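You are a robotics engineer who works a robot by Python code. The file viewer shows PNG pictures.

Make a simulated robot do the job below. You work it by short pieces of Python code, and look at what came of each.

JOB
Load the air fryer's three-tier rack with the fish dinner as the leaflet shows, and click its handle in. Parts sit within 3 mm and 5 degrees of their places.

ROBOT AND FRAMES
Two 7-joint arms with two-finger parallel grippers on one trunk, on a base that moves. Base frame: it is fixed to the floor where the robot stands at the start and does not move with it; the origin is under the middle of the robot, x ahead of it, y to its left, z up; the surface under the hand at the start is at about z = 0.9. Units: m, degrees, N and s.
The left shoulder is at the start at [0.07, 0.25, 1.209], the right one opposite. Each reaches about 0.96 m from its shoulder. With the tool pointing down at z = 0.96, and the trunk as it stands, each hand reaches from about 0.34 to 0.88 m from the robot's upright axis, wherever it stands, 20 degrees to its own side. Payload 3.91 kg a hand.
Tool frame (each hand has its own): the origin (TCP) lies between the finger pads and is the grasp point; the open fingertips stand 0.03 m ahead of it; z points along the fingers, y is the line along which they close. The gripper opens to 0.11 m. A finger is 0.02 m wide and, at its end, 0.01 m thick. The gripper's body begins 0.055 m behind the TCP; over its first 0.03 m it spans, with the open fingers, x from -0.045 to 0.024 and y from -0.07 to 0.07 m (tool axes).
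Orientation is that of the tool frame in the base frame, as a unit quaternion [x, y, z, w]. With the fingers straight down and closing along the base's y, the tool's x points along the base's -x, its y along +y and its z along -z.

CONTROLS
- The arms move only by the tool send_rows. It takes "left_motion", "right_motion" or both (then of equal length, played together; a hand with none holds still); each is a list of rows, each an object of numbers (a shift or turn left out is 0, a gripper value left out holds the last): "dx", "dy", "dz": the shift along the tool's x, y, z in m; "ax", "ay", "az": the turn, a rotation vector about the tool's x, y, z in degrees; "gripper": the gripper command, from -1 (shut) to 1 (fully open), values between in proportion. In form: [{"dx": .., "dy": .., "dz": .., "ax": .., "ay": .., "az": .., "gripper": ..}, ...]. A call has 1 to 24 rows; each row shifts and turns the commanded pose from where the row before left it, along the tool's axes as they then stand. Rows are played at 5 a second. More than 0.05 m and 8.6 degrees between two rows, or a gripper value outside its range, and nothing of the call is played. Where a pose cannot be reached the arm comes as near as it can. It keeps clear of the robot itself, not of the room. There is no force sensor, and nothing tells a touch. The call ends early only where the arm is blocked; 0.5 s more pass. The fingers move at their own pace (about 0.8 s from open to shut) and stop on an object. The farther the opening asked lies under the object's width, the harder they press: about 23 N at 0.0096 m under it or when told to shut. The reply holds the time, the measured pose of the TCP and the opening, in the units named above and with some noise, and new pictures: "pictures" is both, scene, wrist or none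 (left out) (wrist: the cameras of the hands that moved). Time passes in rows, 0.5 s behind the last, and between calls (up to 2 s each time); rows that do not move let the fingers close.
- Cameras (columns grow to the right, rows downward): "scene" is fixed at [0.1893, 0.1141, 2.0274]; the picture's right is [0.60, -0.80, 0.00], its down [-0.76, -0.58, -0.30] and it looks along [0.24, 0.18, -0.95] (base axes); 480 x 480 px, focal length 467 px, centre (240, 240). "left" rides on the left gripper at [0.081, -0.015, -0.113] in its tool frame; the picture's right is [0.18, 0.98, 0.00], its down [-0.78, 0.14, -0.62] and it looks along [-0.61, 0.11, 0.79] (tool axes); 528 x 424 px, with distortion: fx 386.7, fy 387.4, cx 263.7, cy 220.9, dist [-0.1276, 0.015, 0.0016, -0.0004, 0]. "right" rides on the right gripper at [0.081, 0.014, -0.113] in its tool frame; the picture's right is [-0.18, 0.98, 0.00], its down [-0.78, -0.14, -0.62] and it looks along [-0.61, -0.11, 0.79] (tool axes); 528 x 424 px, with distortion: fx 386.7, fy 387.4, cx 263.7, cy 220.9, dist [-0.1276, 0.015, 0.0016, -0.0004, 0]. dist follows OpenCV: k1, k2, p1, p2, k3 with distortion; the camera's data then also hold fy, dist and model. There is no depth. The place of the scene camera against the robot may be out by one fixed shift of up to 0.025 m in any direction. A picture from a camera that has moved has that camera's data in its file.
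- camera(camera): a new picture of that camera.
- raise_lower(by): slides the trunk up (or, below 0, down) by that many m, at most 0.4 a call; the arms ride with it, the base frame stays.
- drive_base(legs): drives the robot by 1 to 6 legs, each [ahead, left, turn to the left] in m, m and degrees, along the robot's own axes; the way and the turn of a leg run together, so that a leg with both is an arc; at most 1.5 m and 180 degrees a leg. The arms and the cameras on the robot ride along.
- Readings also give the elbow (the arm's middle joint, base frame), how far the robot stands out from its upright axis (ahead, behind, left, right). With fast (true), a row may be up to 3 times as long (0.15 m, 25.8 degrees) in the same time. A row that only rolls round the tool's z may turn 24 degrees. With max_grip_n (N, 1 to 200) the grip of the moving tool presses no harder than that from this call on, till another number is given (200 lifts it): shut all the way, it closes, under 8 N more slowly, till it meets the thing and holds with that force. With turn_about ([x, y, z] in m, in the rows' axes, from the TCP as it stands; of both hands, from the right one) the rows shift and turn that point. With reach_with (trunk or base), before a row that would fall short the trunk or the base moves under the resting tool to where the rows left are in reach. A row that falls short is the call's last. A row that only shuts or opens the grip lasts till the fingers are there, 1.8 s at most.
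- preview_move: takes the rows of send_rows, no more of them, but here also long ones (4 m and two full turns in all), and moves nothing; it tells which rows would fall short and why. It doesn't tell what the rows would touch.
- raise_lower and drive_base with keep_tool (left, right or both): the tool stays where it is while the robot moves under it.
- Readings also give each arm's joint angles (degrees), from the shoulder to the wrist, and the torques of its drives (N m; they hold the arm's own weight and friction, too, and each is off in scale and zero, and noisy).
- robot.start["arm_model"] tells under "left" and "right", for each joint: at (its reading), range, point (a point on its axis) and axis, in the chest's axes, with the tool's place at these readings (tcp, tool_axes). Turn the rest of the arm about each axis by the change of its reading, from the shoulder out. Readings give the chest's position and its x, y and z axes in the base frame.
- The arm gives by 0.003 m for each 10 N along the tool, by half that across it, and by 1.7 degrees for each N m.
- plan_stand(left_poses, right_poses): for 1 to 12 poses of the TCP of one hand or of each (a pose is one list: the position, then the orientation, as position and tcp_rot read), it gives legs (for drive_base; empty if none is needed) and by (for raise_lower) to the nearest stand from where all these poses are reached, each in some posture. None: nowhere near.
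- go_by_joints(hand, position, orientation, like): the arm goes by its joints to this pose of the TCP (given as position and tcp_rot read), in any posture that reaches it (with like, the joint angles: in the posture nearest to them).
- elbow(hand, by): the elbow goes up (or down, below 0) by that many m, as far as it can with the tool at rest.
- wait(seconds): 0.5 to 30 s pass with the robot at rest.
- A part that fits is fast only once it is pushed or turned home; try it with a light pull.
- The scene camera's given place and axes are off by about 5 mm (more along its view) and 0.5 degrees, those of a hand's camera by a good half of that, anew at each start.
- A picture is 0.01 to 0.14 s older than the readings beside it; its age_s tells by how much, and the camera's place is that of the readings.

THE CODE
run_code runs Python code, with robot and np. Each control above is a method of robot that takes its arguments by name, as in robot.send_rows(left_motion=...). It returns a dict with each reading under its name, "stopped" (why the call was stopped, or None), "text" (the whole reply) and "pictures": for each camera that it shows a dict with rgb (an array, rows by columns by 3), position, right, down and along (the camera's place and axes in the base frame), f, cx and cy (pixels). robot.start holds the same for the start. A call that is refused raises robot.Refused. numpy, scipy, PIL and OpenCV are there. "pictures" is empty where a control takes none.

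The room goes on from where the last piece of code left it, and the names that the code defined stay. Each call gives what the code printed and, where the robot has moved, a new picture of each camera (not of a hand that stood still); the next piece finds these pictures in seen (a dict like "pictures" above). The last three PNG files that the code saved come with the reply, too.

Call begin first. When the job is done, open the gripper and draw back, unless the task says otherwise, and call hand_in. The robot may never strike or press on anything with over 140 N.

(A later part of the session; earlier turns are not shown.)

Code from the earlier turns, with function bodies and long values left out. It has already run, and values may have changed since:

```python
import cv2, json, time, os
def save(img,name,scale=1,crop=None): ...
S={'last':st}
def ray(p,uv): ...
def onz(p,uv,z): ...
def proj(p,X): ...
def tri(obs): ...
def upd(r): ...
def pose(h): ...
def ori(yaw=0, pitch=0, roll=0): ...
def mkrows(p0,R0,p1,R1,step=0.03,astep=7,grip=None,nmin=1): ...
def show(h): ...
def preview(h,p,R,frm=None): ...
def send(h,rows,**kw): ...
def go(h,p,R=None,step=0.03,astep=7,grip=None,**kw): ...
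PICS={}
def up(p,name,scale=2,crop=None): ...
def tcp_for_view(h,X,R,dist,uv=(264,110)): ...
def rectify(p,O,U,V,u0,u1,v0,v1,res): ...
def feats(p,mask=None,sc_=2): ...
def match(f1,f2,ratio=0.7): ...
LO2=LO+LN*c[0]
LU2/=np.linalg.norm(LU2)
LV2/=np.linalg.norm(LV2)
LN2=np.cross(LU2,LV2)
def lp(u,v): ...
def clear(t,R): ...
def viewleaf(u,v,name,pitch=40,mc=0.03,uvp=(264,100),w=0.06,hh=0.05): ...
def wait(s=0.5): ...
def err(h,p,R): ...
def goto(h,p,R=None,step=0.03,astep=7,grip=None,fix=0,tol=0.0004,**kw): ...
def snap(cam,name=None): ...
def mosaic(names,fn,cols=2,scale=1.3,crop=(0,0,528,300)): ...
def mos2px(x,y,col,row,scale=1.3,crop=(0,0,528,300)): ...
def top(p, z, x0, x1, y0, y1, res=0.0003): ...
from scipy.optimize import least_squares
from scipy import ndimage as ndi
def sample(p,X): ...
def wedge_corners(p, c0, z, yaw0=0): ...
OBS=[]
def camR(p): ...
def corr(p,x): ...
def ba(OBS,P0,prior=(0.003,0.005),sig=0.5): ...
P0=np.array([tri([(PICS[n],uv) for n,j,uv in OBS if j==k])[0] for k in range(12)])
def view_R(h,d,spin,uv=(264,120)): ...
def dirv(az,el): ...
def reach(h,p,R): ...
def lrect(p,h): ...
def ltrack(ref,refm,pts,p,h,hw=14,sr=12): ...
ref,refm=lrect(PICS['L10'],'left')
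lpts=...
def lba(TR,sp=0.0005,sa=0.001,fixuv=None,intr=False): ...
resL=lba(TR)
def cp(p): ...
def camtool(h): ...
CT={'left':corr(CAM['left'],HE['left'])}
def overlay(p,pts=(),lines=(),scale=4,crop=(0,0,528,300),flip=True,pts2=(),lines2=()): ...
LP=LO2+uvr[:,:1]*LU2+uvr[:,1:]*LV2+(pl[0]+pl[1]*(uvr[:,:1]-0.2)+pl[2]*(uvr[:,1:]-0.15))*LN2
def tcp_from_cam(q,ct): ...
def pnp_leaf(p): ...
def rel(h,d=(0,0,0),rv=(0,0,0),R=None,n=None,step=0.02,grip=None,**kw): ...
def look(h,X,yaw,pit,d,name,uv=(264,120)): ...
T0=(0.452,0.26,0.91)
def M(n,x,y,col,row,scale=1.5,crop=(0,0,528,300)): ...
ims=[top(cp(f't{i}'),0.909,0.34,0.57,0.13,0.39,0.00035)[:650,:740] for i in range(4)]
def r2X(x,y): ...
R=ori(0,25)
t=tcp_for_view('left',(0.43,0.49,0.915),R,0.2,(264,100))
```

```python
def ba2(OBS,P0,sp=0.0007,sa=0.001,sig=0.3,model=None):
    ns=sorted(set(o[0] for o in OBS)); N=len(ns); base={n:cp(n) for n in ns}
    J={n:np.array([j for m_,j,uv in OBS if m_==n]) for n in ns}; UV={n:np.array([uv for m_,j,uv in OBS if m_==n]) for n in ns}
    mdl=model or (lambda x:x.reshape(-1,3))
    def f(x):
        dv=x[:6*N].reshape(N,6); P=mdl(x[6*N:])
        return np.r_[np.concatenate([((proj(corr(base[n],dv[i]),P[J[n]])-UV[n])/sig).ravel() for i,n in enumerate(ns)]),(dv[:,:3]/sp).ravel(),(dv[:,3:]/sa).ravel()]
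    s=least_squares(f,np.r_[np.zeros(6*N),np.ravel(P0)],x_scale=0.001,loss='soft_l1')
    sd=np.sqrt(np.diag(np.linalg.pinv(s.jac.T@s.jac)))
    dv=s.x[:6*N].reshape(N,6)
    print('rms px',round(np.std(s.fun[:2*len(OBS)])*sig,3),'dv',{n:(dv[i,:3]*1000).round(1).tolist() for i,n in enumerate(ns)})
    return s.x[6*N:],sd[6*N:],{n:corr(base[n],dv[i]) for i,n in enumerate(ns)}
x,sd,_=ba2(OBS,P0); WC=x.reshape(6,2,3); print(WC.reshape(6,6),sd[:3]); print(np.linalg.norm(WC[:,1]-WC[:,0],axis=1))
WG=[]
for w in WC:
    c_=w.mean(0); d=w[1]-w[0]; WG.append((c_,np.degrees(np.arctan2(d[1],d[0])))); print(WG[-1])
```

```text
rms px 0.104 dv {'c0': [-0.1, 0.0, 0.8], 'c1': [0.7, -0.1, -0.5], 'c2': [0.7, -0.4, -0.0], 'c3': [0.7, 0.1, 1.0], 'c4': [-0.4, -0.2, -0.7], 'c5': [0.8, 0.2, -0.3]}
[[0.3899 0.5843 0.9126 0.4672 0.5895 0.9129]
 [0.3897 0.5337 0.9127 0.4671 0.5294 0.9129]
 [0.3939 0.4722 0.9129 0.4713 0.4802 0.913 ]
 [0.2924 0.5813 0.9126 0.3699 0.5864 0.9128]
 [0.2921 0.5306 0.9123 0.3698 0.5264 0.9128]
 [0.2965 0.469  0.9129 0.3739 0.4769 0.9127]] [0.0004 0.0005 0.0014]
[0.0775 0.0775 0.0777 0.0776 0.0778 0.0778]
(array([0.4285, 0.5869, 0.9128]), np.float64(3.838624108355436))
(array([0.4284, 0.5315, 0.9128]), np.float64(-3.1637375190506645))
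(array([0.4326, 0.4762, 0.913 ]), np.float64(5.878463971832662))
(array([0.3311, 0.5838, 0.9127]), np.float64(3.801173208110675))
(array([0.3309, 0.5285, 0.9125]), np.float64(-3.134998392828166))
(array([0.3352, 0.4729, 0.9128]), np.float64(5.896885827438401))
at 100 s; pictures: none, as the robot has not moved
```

```python
def gv(w): return float(np.clip(w/0.11*2-1,-1,1))
def grip(h,w,n=None,rows=2):
    kw={} if n is None else dict(max_grip_n=n)
    r=send(h,[dict(gripper=gv(w))]*rows,**kw); return r[h+'_gripper_width']
def fmask(h,w):
    m=np.full((424,528),255,np.uint8); ct=CT[h]
    for s_ in (-1,1):
        for (z0,z1,t) in ((0.0,0.031,0.013),(-0.05,0.008,0.024)):
            P=np.array([[x,s_*y,z] for x in (-0.013,0.013) for y in (w/2-0.001,w/2+t) for z in (z0,z1)])
            cv2.fillConvexPoly(m,cv2.convexHull(proj(ct,P).astype(np.int32)),0)
    poly=[(0,255),(528,312),(528,424),(0,424)] if h=='left' else [(0,296),(528,232),(528,424),(0,424)]
    cv2.fillPoly(m,[np.array(poly)],0); m[:4]=0;m[:,:4]=0;m[:,-4:]=0
    return m
def truepose(q): return tcp_from_cam(q,CT[q['hand']])
def flow(q0,p1,zp,mask=None):
    # q0: trusted camera; returns camera for p1 fitted on tracked features taken to lie on z=zp
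    h=p1['hand']; g0=cv2.cvtColor(q0['rgb'],cv2.COLOR_RGB2GRAY); g1=cv2.cvtColor(p1['rgb'],cv2.COLOR_RGB2GRAY)
    m=cv2.erode(fmask(h,q0['width'])&fmask(h,p1['width']),np.ones((15,15)))
    if mask is not None: m&=mask
    u0=cv2.goodFeaturesToTrack(g0,80,0.03,8,mask=m).reshape(-1,2)
    X=onz(q0,u0,zp); q=cp(p1); g=proj(q,X).astype(np.float32)
    g1=np.clip(g1*(g0[m>0].mean()/g1[m>0].mean()),0,255).astype(np.uint8)
    u1,ok,e=cv2.calcOpticalFlowPyrLK(g0,g1,u0,g.copy(),winSize=(13,13),maxLevel=2,flags=cv2.OPTFLOW_USE_INITIAL_FLOW)
    k=ok.ravel()>0
    s=least_squares(lambda x:np.r_[((proj(corr(q,x),X[k])-u1[k])/0.2).ravel(),x[:3]/0.003,x[3:]/0.001],np.zeros(6),loss='cauchy',x_scale=0.001)
    return corr(q,s.x)
ZB=0.9125
def wcenter(j):
    c_,a=WG[j]; return c_+0.015*np.array([-np.sin(np.radians(a)),np.cos(np.radians(a)),0]),a
c_,a=wcenter(2)
goto('left',[c_[0],c_[1],ZB+0.06],ori(a,0),grip=gv(0.05))
p=snap('left','g0'); show('left'); print(truepose(cp(p))[0],c_)
q=cp(p)
im=overlay(p,proj(q,WC.reshape(-1,3)),scale=2.5); mk=fmask('left',p['width'])
save(im,'a.png'); save(np.where(mk[...,None]>0,p['rgb'],p['rgb']//3+np.array([80,0,0],np.uint8)),'b.png')
```

```text
left p [0.4302 0.4888 0.9753] yaw,pitch,roll [6.19 0.23 0.1 ] w 0.0501 q [-36.2, 91.4, 28.5, 118.6, 87.0, -82.4, 35.8]
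[0.4296 0.4887 0.974 ] [0.4311 0.4911 0.913 ]
at 102 s; pictures: scene, left, a.png, b.png
```

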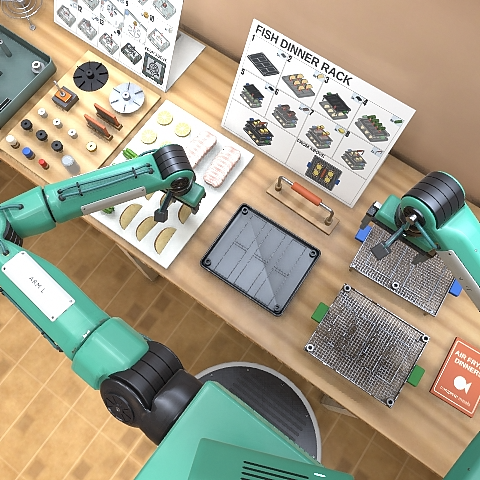

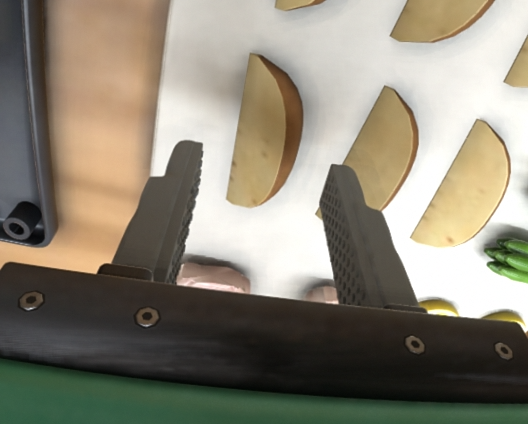

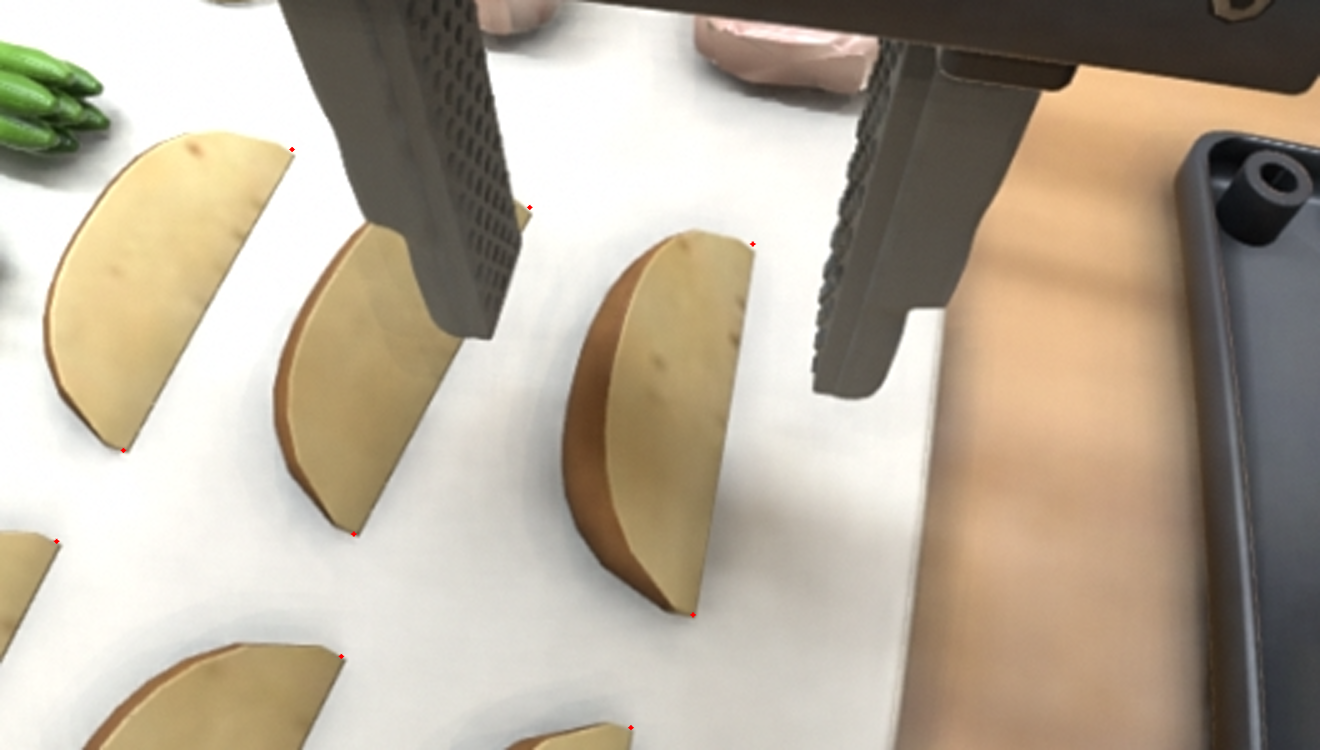

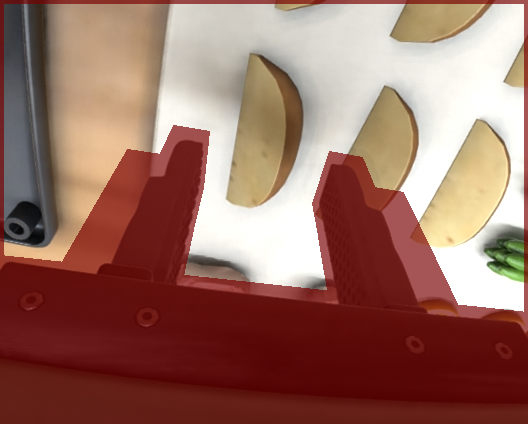

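```python
def pnp(q,X,uv,sp=0.002,sa=0.001,sig=0.3):
    s=least_squares(lambda x:np.r_[((proj(corr(q,x),X)-uv)/sig).ravel(),x[:3]/sp,x[3:]/sa],np.zeros(6),loss='soft_l1',x_scale=0.001)
    q=corr(q,s.x); q['rms']=float(np.sqrt(np.mean((proj(q,X)-uv)**2))); return q
def visible(p,X):
    uv=proj(cp(p),X); m=fmask(p['hand'],p['width'])
    return np.array([0<=u<528 and 0<=v<424 and m[int(v),int(u)]>0 for u,v in uv])
def loc_wedges(p,js):
    q=cp(p);X=[];uv=[]
    for j in js:
        if not visible(p,WC[j]).all(): continue
        e=wedge_corners(q,WG[j][0][:2],0.9128,WG[j][1])
        if e is None or abs(np.linalg.norm(e[1]-e[0])-0.0776)>0.0015: continue
        X+=list(WC[j]);uv+=list(proj(q,e))
    if not X: return q
    q=pnp(q,np.array(X),np.array(uv)); q['n']=len(X); return q
def relR(h,d,Rt,**kw):
    R0=pose(h)[1]
    return send(h,mkrows(np.zeros(3),R0,np.array(d,float),Rt,kw.pop('step',0.02),7,kw.pop('grip',None)),**kw)
q=loc_wedges(p,range(6)); tp,tR=truepose(q); print(q.get('n'),q.get('rms'),tp)
relR('left',np.array([c_[0],c_[1],ZB+0.038])-tp,ori(a,0),grip=gv(0.044)); wait()
p=snap('left'); q=loc_wedges(p,range(6)); tp,tR=truepose(q); print(q.get('n'),q.get('rms'),tp,p['tcp'][0]); show('left')
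rel('left',np.array([c_[0],c_[1],ZB+0.034])-tp); wait()
for i in range(7):
    p=snap('left'); qw=loc_wedges(p,range(6)); q=flow(q,p,ZB+0.003)
    print(i,'wedge',truepose(qw)[0],'flow',truepose(q)[0],'read',p['tcp'][0],S['last']['left_joint torques'])
    if i<6: rel('left',(0,0,-0.001)); wait()
```

```text
2 0.1182008274068658 [0.4299 0.4894 0.9749]
2 0.02133748657989636 [0.4304 0.4912 0.9499] [0.4304 0.4901 0.9501]
left p [0.4304 0.4901 0.9501] yaw,pitch,roll [ 5.62 -0.47 -0.21] w 0.044 q [-38.6, 93.1, 26.0, 117.3, 86.6, -77.7, 35.1]
0 wedge [0.433  0.4903 0.9478] flow [0.4329 0.4904 0.9477] read [0.4331 0.4896 0.9486] [8.78, 9.98, 8.91, 0.66, -0.1, -0.16, 0.04]
1 wedge [0.4316 0.4906 0.9461] flow [0.4317 0.4906 0.946 ] read [0.4313 0.4901 0.946 ] [8.88, 10.03, 8.96, 0.75, -0.07, -0.15, 0.08]
2 wedge [0.432  0.4907 0.9446] flow [0.4322 0.4909 0.9445] read [0.4332 0.4909 0.9435] [9.37, 9.92, 8.95, 0.55, -0.06, -0.14, 0.06]
3 wedge [0.4321 0.4907 0.9446] flow [0.4322 0.4908 0.9446] read [0.4332 0.4909 0.9435] [8.82, 10.08, 8.97, 0.6, -0.05, -0.13, 0.06]
4 wedge [0.4325 0.4909 0.9432] flow [0.4326 0.4911 0.9431] read [0.4325 0.4891 0.9427] [9.31, 9.98, 8.87, 0.76, -0.04, -0.13, 0.04]
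5 wedge [0.4322 0.4906 0.9419] flow [0.4322 0.4907 0.9417] read [0.4332 0.49   0.9411] [9.39, 10.03, 8.89, 0.62, -0.07, -0.13, 0.05]
6 wedge [0.4324 0.4903 0.9406] flow [0.4324 0.4905 0.9403] read [0.4323 0.4892 0.9407] [9.31, 9.47, 8.69, 0.71, -0.08, -0.16, 0.04]
at 110 s; pictures: scene, left
```

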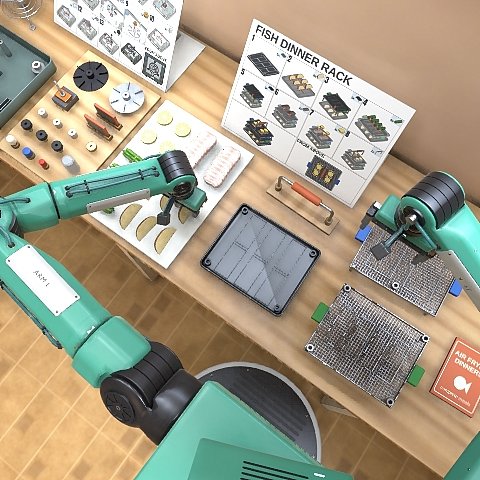

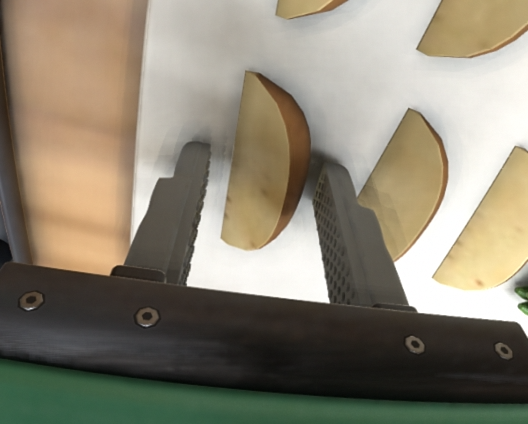

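```python
for i in range(3):
    rel('left',(0,0,-0.001)); wait()
    p=snap('left'); qw=loc_wedges(p,range(6)); q=flow(q,p,ZB+0.003)
    print(i,'wedge',truepose(qw)[0],'flow',truepose(q)[0],'read',p['tcp'][0],S['last']['left_joint torques']); show('left')
```

```text
0 wedge [0.4326 0.4903 0.9403] flow [0.4326 0.4905 0.9402] read [0.4325 0.4892 0.9406] [8.23, 10.11, 8.12, 0.31, -0.2, 0.05, 0.05]
left p [0.4325 0.4892 0.9406] yaw,pitch,roll [ 5.73 -0.34  0.02] w 0.044 q [-40.0, 94.7, 25.0, 116.7, 86.6, -75.0, 35.5]
1 wedge [0.4326 0.4903 0.9402] flow [0.4326 0.4904 0.94  ] read [0.4325 0.4892 0.9405] [7.79, 9.73, 7.5, 0.06, -0.25, 0.22, 0.01]
left p [0.4325 0.4892 0.9405] yaw,pitch,roll [ 5.73 -0.23 -0.1 ] w 0.044 q [-40.1, 94.9, 24.9, 116.6, 86.6, -74.9, 35.5]
2 wedge [0.4326 0.4902 0.9404] flow [0.4326 0.4904 0.94  ] read [0.4325 0.4892 0.9405] [7.19, 9.1, 6.86, 0.06, -0.24, 0.37, 0.0]
left p [0.4325 0.4892 0.9405] yaw,pitch,roll [ 5.73 -0.23 -0.1 ] w 0.044 q [-40.1, 95.0, 24.9, 116.6, 86.6, -74.8, 35.5]
at 112 s; pictures: scene
```

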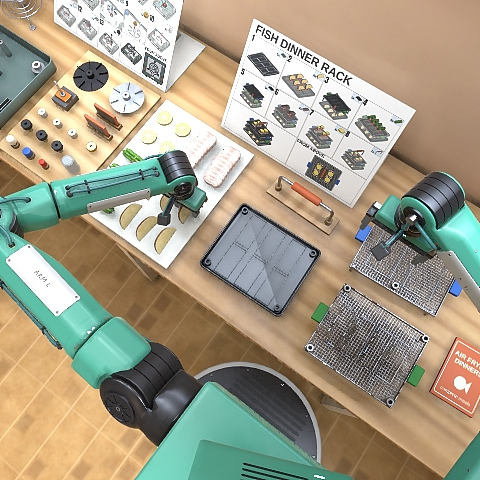

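```python
rel('left',(0,0,0.002)); wait()
print(S['last']['left_joint torques'])
print(grip('left',0.0,8,3)); wait()
p=snap('left','g1'); show('left'); print(S['last']['left_joint torques'])
up(p,'a.png',4,(120,30,400,290))
```

```text
[7.63, 9.25, 7.6, 0.2, -0.29, 0.28, -0.01]
0.0285
left p [0.4337 0.489  0.941 ] yaw,pitch,roll [ 5.73 -0.11  0.01] w 0.0285 q [-39.9, 94.8, 24.9, 116.7, 86.5, -74.8, 35.4]
[7.33, 9.11, 6.87, 0.65, 0.07, -0.03, 0.06]
at 116 s; pictures: scene, left, a.png
```

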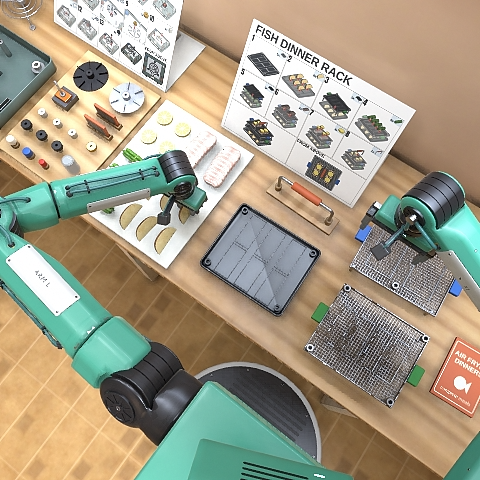

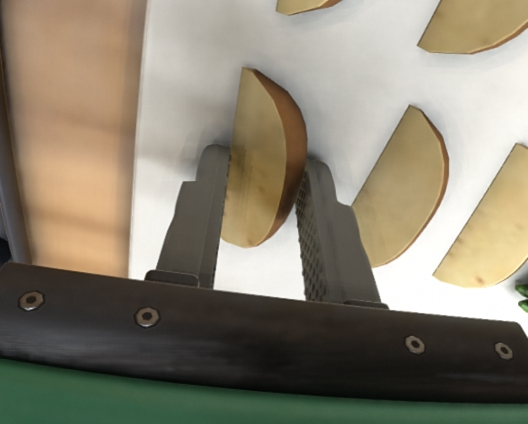

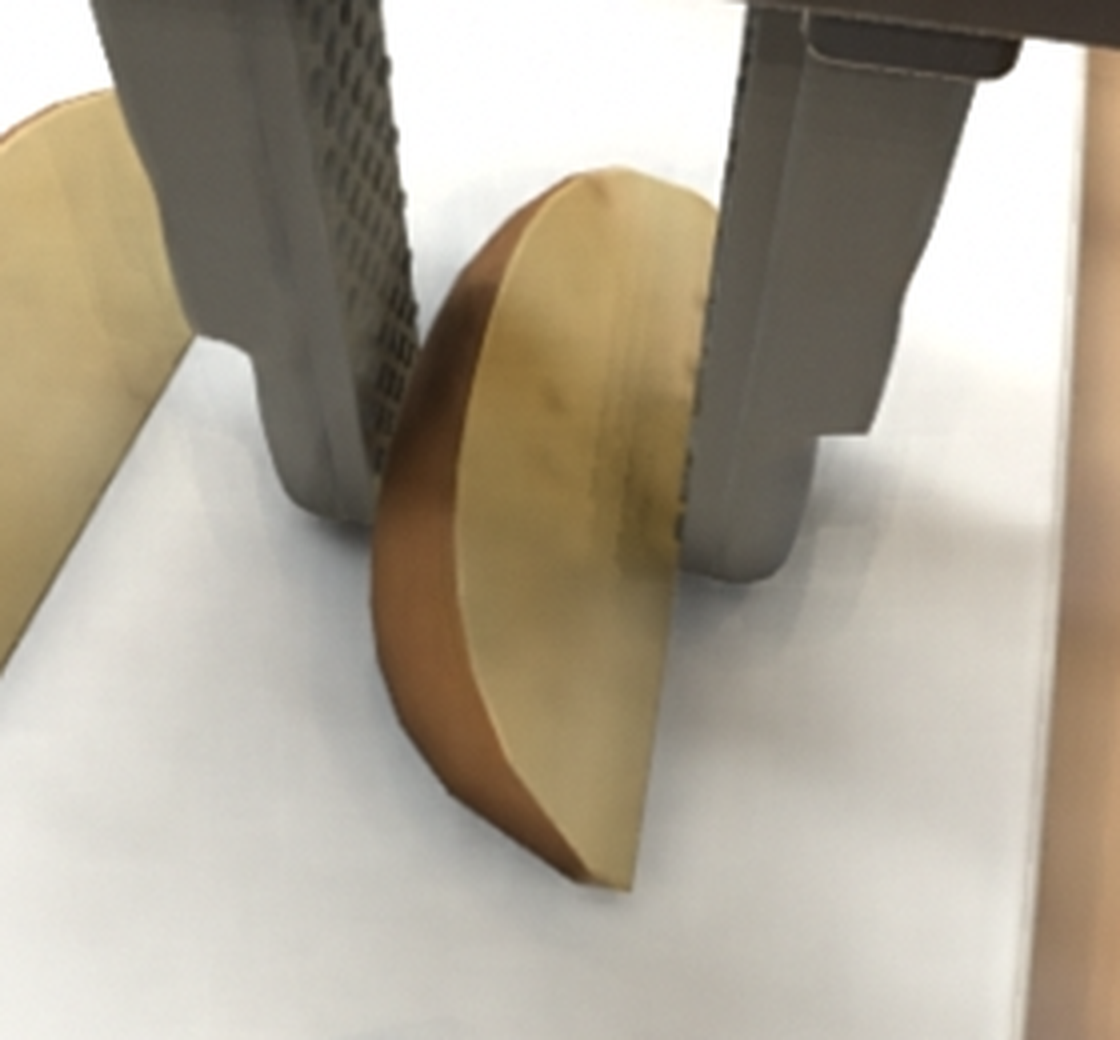

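```python
rel('left',(0,0,0.006),n=3); wait()
p=snap('left','g2'); show('left')
wait(4); p=snap('left','g3'); show('left')
mosaic(['g1','g2','g3'],'a.png',3,2.5,(170,40,370,280))
```

```text
left p [0.4332 0.4912 0.9463] yaw,pitch,roll [ 5.73 -0.23 -0.1 ] w 0.0242 q [-38.9, 94.3, 25.1, 116.7, 86.8, -76.1, 35.1]
left p [0.4335 0.4913 0.9463] yaw,pitch,roll [ 5.62 -0.34  0.02] w 0.0242 q [-38.9, 94.3, 25.1, 116.7, 86.9, -76.1, 35.1]
at 121 s; pictures: scene, left, a.png
```

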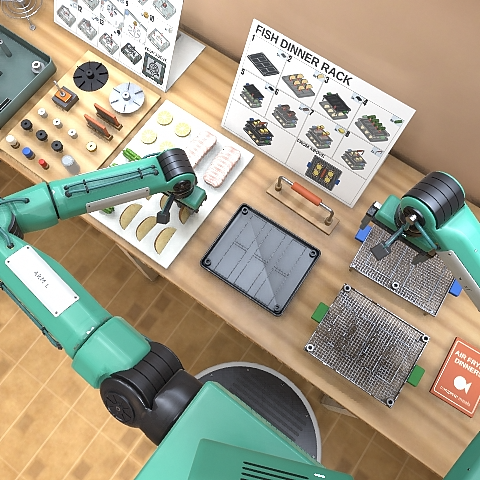

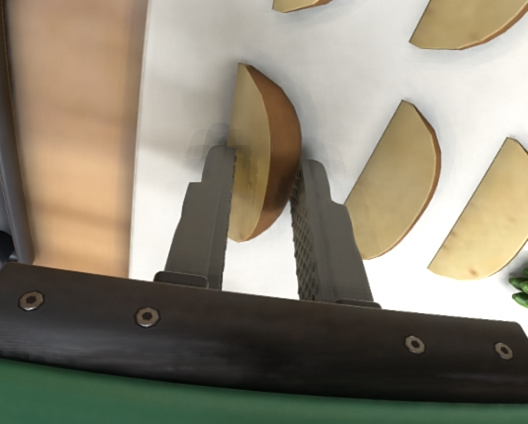

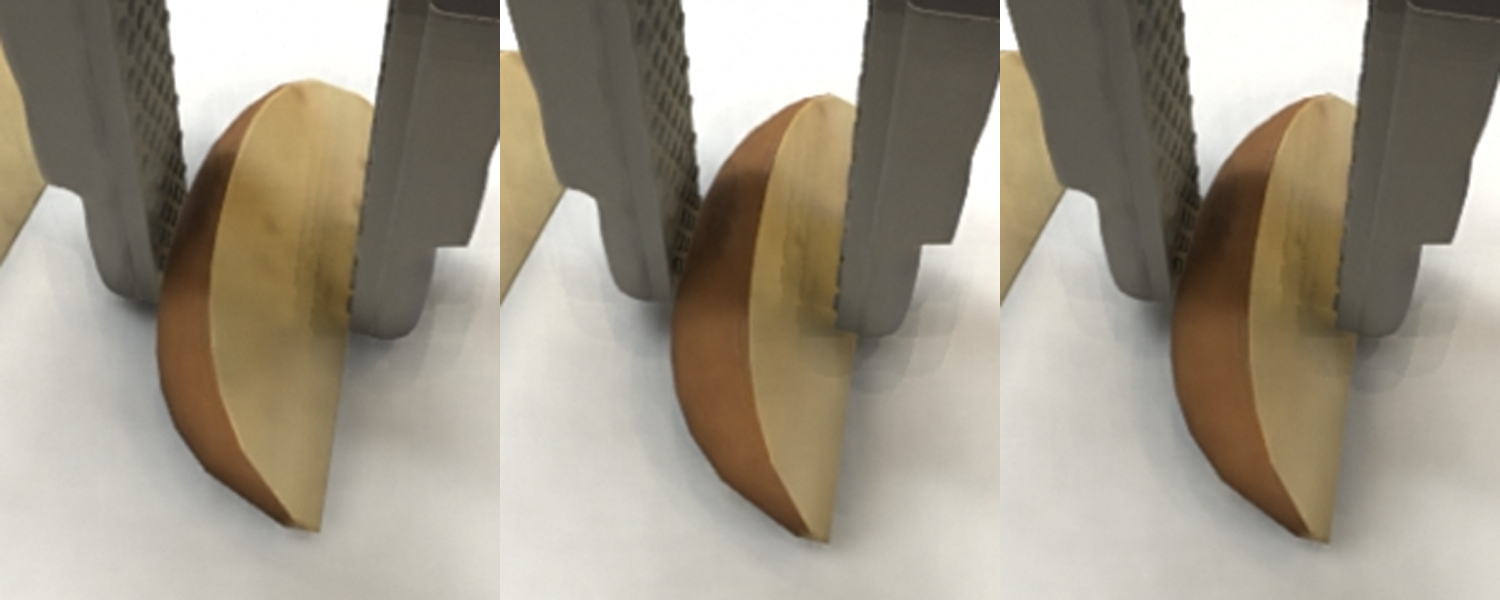

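```python
rel('left',(0,0,0.004),n=3); wait()
p=snap('left','g4'); show('left')
wait(3); p=snap('left','g5'); show('left')
mosaic(['g3','g4','g5'],'a.png',3,2.5,(170,40,370,280))
```

```text
left p [0.4333 0.4901 0.9484] yaw,pitch,roll [ 5.73 -0.11  0.01] w 0.0226 q [-38.2, 93.7, 25.2, 117.2, 86.5, -77.0, 35.2]
left p [0.4334 0.4901 0.9484] yaw,pitch,roll [ 5.73 -0.11  0.01] w 0.0226 q [-38.2, 93.7, 25.2, 117.1, 86.5, -77.0, 35.2]
at 126 s; pictures: scene, left, a.png
```

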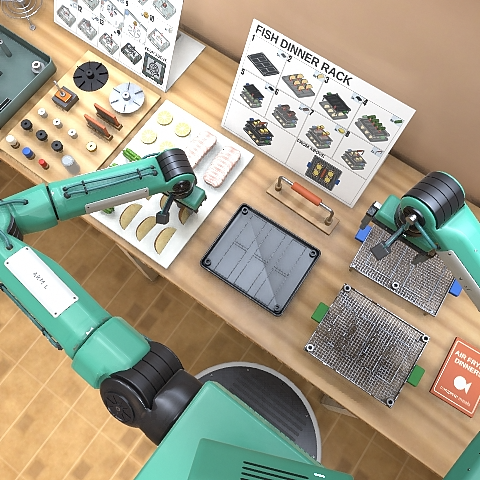

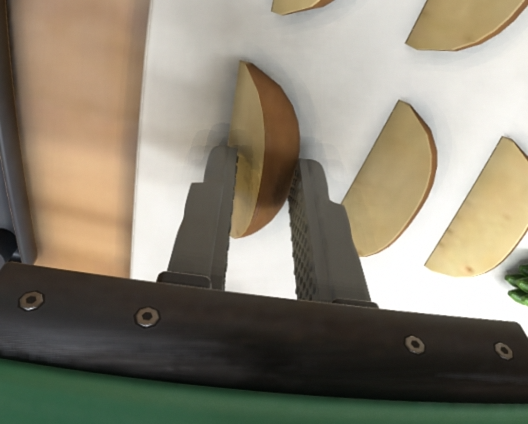

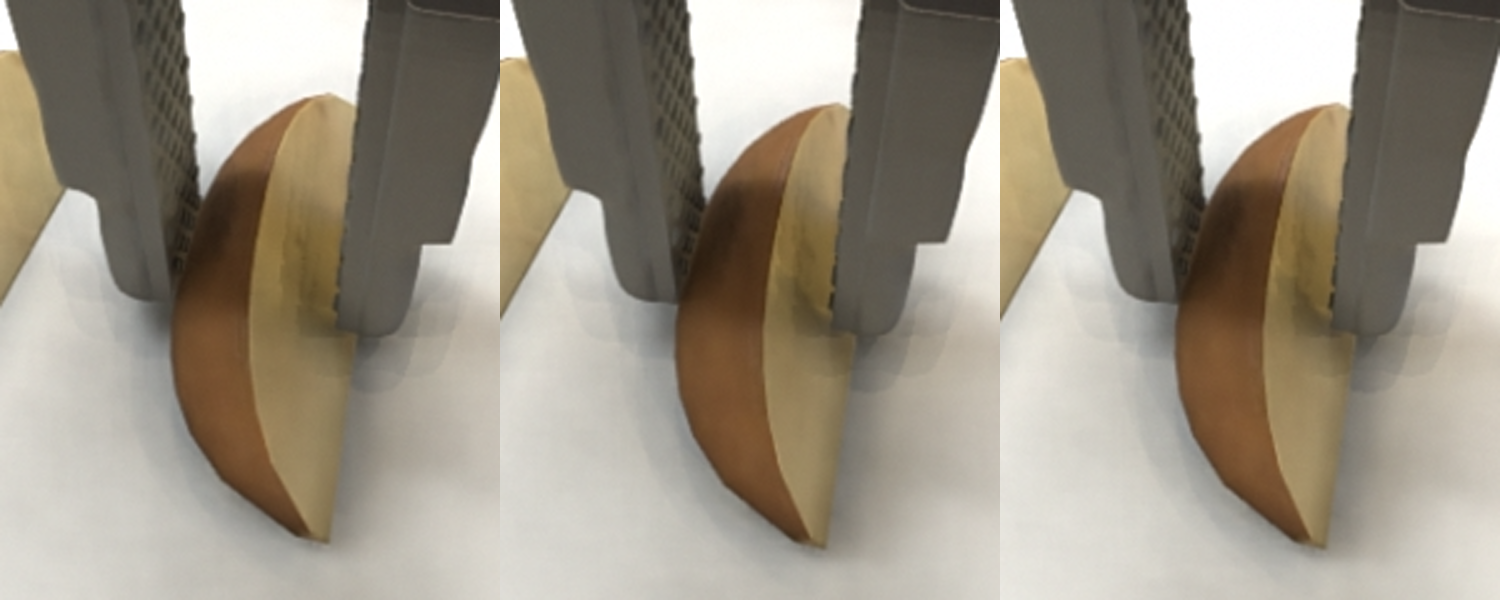

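```python
ns=[]
for i in range(4):
    rel('left',(0,0,0.002),n=2); wait()
    p=snap('left',f'g{6+i}'); ns.append(f'g{6+i}'); print(p['tcp'][0],p['width'])
    if p['width']<0.017: break
mosaic(ns,'a.png',4,2,(170,40,370,280))
```

```text
[0.4319 0.4905 0.9516] 0.0224
[0.4322 0.4887 0.9517] 0.0224
[0.4335 0.492  0.9546] 0.0224
[0.4326 0.4903 0.9571] 0.0224
at 131 s; pictures: scene, left, a.png
```

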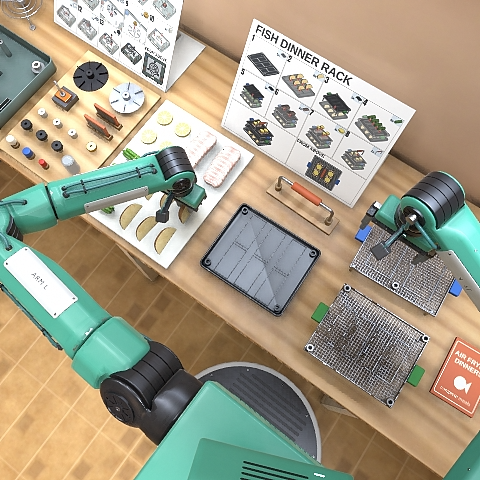

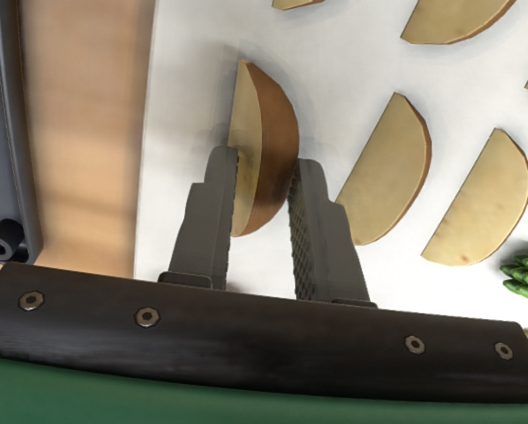

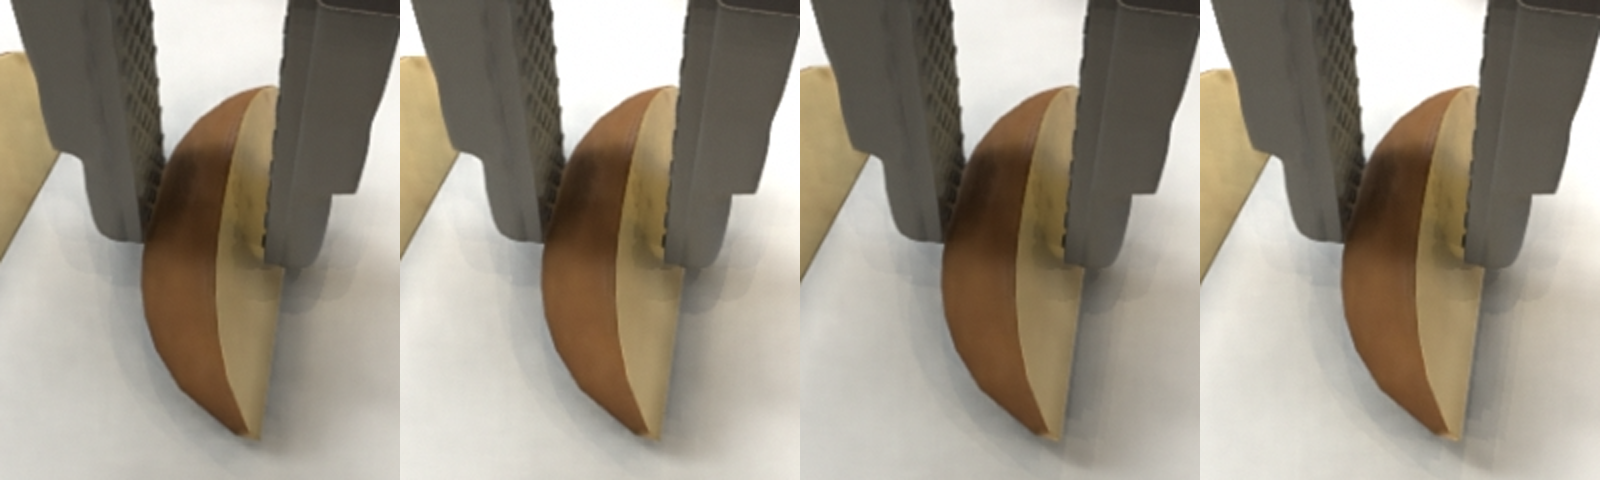

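```python
def frame(c,a):
    a=np.radians(a); return np.array(c,float),np.array([np.cos(a),np.sin(a),0]),np.array([-np.sin(a),np.cos(a),0])
def L2W(F,P):
    c,U,V=frame(F[:3],F[3]); P=np.asarray(P,float)
    return c+P[...,:1]*U+P[...,1:2]*V+P[...,2:3]*np.array([0,0,1.])
def W2L(F,X):
    c,U,V=frame(F[:3],F[3]); X=np.asarray(X,float)-c
    return np.stack([X@U,X@V,X[...,2]],-1)
def topF(q,F,z,x0,x1,y0,y1,res=0.0002):
    c,U,V=frame(F[:3],F[3]); return rectify(q,c+[0,0,z],-V,U,-y1,-y0,x0,x1,res)
FT=np.array([0.4412,0.2626,0.9045,2.9])
rows=[]
for n in ('t0','t1','t2','t3'):
    rows.append(np.hstack([topF(cp(n),FT,0.0155,sx*0.082-0.016,sx*0.082+0.016,sy*0.1015-0.016,sy*0.1015+0.016,0.0001)[:320,:320] for sx,sy in ((1,1),(1,-1),(-1,1),(-1,-1))]))
save(np.vstack(rows),'a.png')
```

```text
at 131 s; pictures: a.png
```

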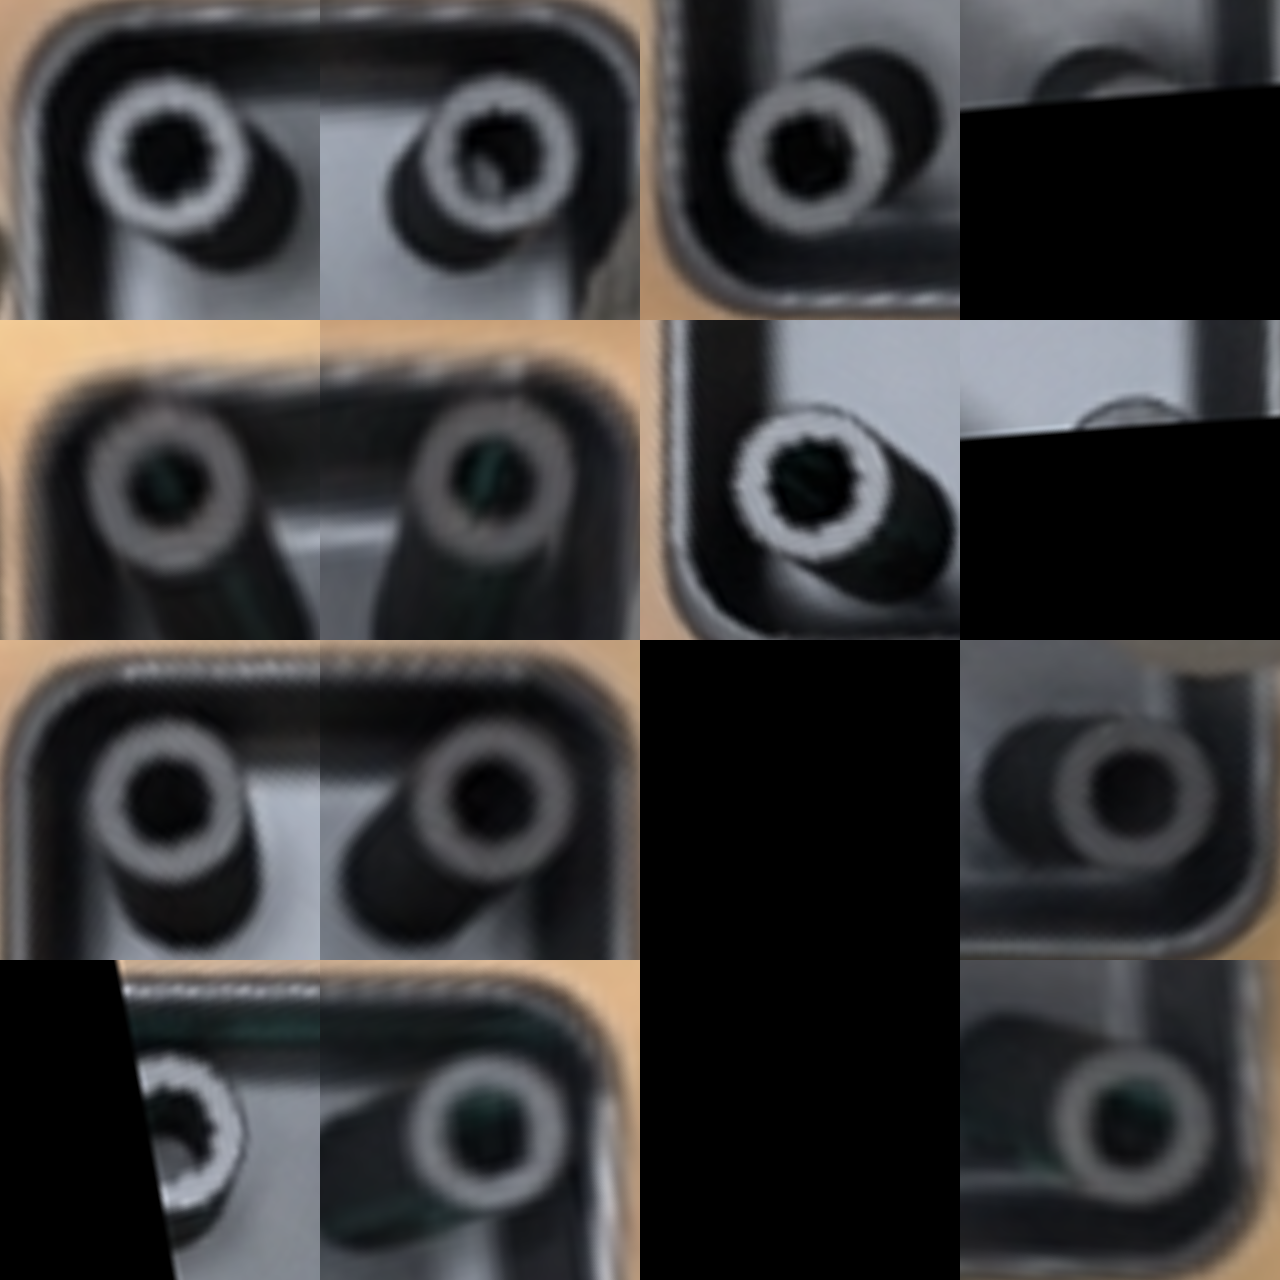

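```python
def ring(q,X,ri=0.0043,ro=0.008,sr=0.004,res=0.0002,minc=0.55):
    # find ring centre near X on the horizontal plane through X
    hw=ro+0.0008; n=int(round(hw/res)); k=int(round(sr/res))
    g=np.arange(-n-k,n+k+1)*res
    P=np.asarray(X)+np.stack(np.meshgrid(g,g,indexing='ij')+(np.zeros((len(g),len(g))),),-1)
    im=sample(q,P).min(-1)
    if np.isnan(im[k:-k,k:-k]).any(): return None
    im=np.nan_to_num(im,nan=np.nanmean(im)).astype(np.float32)
    gg=np.arange(-n,n+1)*res; r=np.hypot(*np.meshgrid(gg,gg))
    T=cv2.GaussianBlur(((r>ri)&(r<ro)).astype(np.float32),(0,0),1.5); Mk=(r<hw).astype(np.float32)
    c=cv2.matchTemplate(im,T,cv2.TM_CCOEFF_NORMED,mask=Mk); c=np.nan_to_num(c,nan=-1,posinf=-1,neginf=-1)
    i,j=np.unravel_index(c.argmax(),c.shape)
    if not(0<i<2*k and 0<j<2*k) or c.max()<minc: return None
    di=0.5*(c[i-1,j]-c[i+1,j])/(c[i-1,j]-2*c[i,j]+c[i+1,j]); dj=0.5*(c[i,j-1]-c[i,j+1])/(c[i,j-1]-2*c[i,j]+c[i,j+1])
    return np.asarray(X)+[(i+di-k)*res,(j+dj-k)*res,0],c.max()
SG=np.array([(1,1),(1,-1),(-1,1),(-1,-1)])
def socks(F,a=0.082,b=0.102,z=0.0155): return L2W(F,np.c_[SG*[a,b],np.full(4,z)])
OT=[]
for n in ('t0','t1','t2','t3','g0','c1','c2','c0'):
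    for j,X in enumerate(socks(FT)):
        if not visible(PICS[n],X)[0]: continue
        r=ring(cp(n),X)
        if r is not None: OT.append((n,j,proj(cp(n),r[0])[0])); print(n,j,W2L(FT,r[0]),round(r[1],2))
x,sd,QT=ba2(OT,[FT[0],FT[1],0.92,FT[3]/100,0.082,0.102],model=lambda x:socks([x[0],x[1],x[2],x[3]*100],x[4],x[5],0))
print(x,sd)
```

```text
t0 0 [0.0824 0.1006 0.0155] 0.93
t0 1 [ 0.0826 -0.1034  0.0155] 0.9
t0 2 [-0.0816  0.1005  0.0155] 0.93
t1 0 [0.0812 0.1007 0.0155] 0.92
t1 1 [ 0.0821 -0.1029  0.0155] 0.92
t1 2 [-0.0824  0.1004  0.0155] 0.85
t2 0 [0.0819 0.1009 0.0155] 0.9
t2 1 [ 0.082  -0.1027  0.0155] 0.94
t2 3 [-0.0814 -0.1028  0.0155] 0.86
t3 1 [ 0.0807 -0.1022  0.0155] 0.94
t3 3 [-0.0825 -0.1027  0.0155] 0.92
g0 0 [0.0814 0.1014 0.0155] 0.89
c1 2 [-0.0814  0.1007  0.0155] 0.87
rms px 0.077 dv {'c1': [0.2, -0.4, -0.1], 'g0': [-0.1, 0.0, -0.0], 't0': [0.1, -0.4, 0.4], 't1': [-0.1, 0.1, 0.1], 't2': [-0.1, 0.0, -0.2], 't3': [0.9, 0.3, -0.1]}
[0.4415 0.2613 0.9194 0.0299 0.082  0.102 ] [0.0004 0.0004 0.0008 0.0005 0.0002 0.0003]
at 131 s; pictures: none, as the robot has not moved
```

```python
ZS=0.0155
FT=np.array([x[0],x[1],x[2]-ZS,x[3]*100])
import matplotlib
```

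```text
Traceback (most recent call last):
  File "code36", line 4, in <module>
    import matplotlib
ModuleNotFoundError: No module named 'matplotlib'
at 131 s; pictures: none, as the robot has not moved
```

```python
ZS=0.0155
FT=np.array([x[0],x[1],x[2]-ZS,x[3]*100]); print(FT)
def drawF(im,x1,y1,res,P,col=(255,0,0),closed=True):
    P=np.asarray(P); uv=np.c_[(y1-P[:,1])/res,(x1-P[:,0])/res]
    cv2.polylines(im,[(uv*16).astype(np.int32)],closed,col,1,cv2.LINE_AA,4)
def rect(cx,cy,hx,hy): return np.array([(cx-hx,cy-hy),(cx-hx,cy+hy),(cx+hx,cy+hy),(cx+hx,cy-hy)])
def prof(q,F,z,axis,lo,hi,s0,s1,res=0.0001):
    s_=np.arange(s0,s1,res); t=np.linspace(lo,hi,40)
    P=np.zeros((len(s_),40,3)); P[...,axis]=s_[:,None]; P[...,1-axis]=t[None]; P[...,2]=z
    return s_,np.nanmean(sample(q,L2W(F,P)).mean(-1),1)
W_=1500;im=np.full((1200,W_,3),255,np.uint8)
for k,n in enumerate(('t0','t1','t2','t3')):
    for a_,(axis,lo,hi) in enumerate(((1,0.015,0.075),(0,-0.012,0.012))):
        s_,v=prof(QT[n],FT,0.0,axis,lo,hi,-0.1,0.1)
        v=np.nan_to_num(v-ndi.median_filter(np.nan_to_num(v),81)); y0=75+150*(k+4*a_)
        cv2.polylines(im,[np.c_[(s_+0.1)*7500,y0-np.clip(v,-70,70)].astype(np.int32)],False,(0,0,200),1)
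for t in np.arange(-0.1,0.1,0.01): cv2.line(im,(int((t+0.1)*7500+.5),0),(int((t+0.1)*7500+.5),1200),(255,150,150) if abs(t)>1e-6 else (255,0,0),1)
save(im,'a.png')
```

```text
[0.4415 0.2613 0.9039 2.9858]
code37:11: RuntimeWarning: Mean of empty slice
  return s_,np.nanmean(sample(q,L2W(F,P)).mean(-1),1)
at 131 s; pictures: a.png
```

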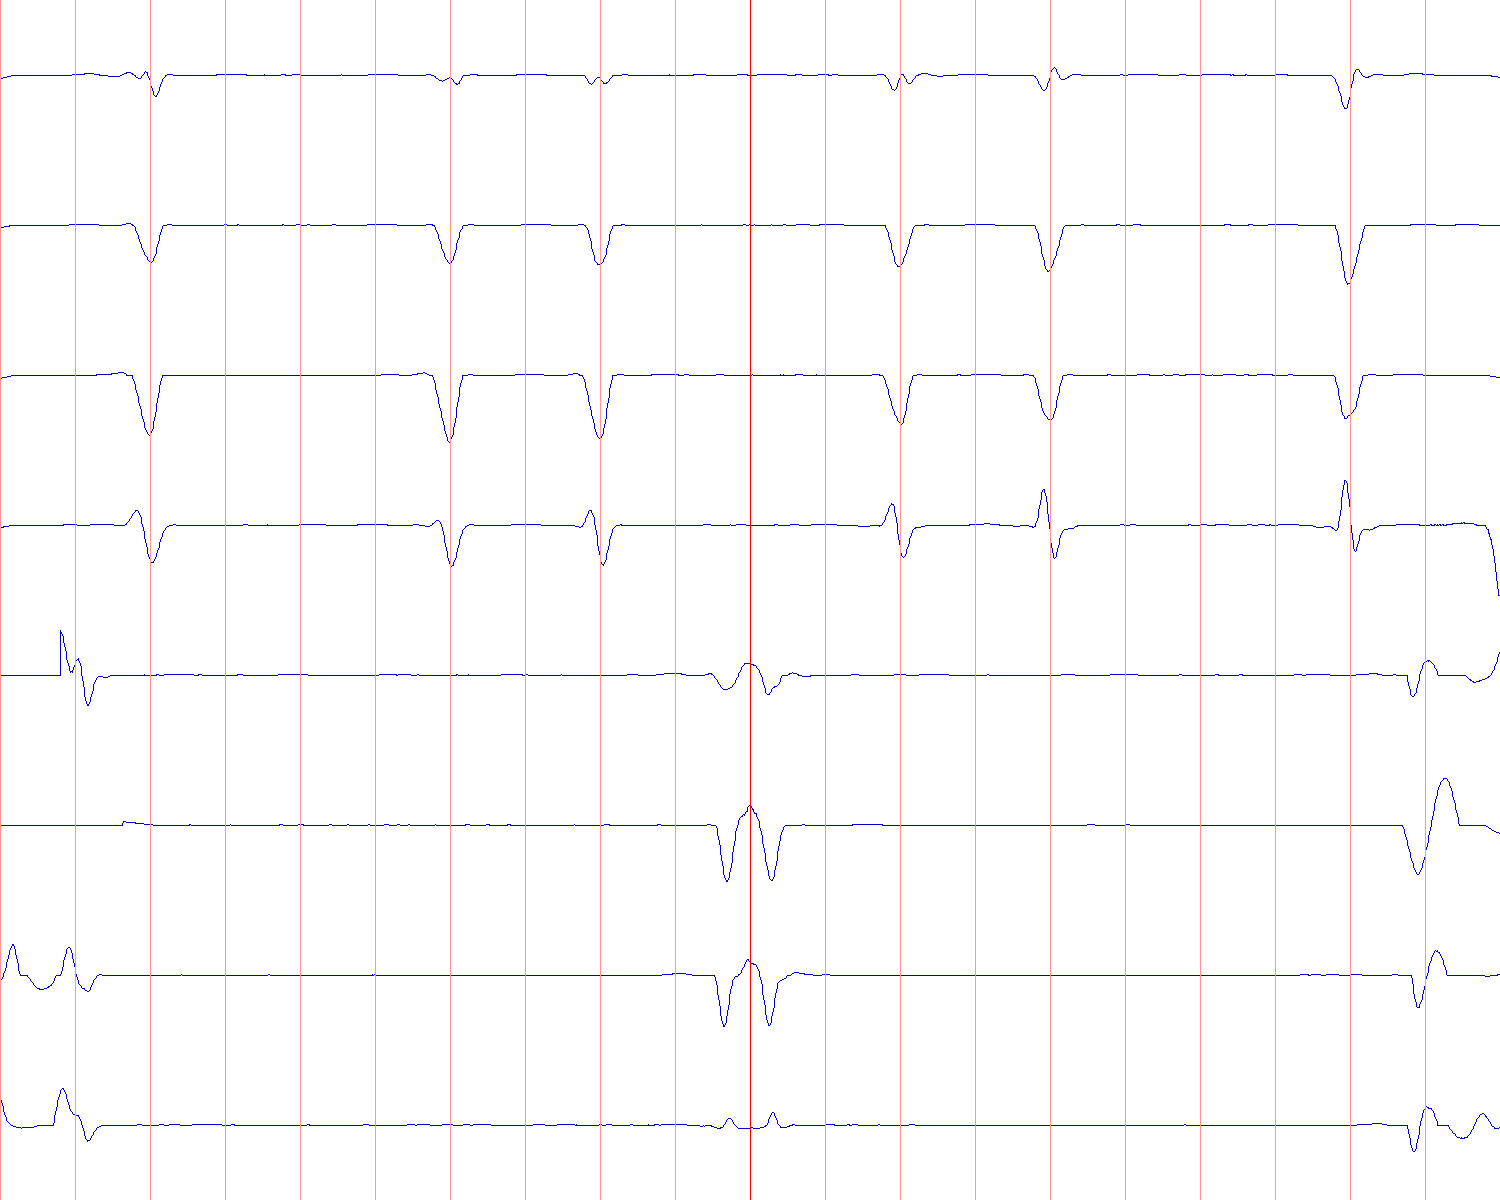

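```python
p=PICS['pa']; p['hand']='left'; p['width']=0.11
def leafcam(p):
    p=dict(p); p['hand']='left'
    tr=ltrack(ref,refm,lpts,p,'left',sr=20); j=np.array(list(tr)); uv=np.array(list(tr.values())); q=cp(p)
    s=least_squares(lambda x:np.r_[(proj(corr(q,x),LP[j])-uv).ravel()/0.15,x[3:]/0.002],np.zeros(6),loss='soft_l1',x_scale=0.001)
    print(len(j),s.x); return corr(q,s.x)
qa=leafcam(p)
pl=resL[1]
LO3=LO2+(pl[0]-0.2*pl[1]-0.15*pl[2])*LN2; LU3=LU2+pl[1]*LN2; LV3=LV2+pl[2]*LN2
A=rectify(qa,LO3,LU3,LV3,0.25,0.365,0.0,0.085,0.00008)
Ab=np.clip(255*(A/255.)**0.75,0,255).astype(np.uint8)
save(Ab,'a.png')
```

```text
54 [ 0.0008  0.0016 -0.0008 -0.0005  0.0001 -0.001 ]
at 131 s; pictures: a.png
```

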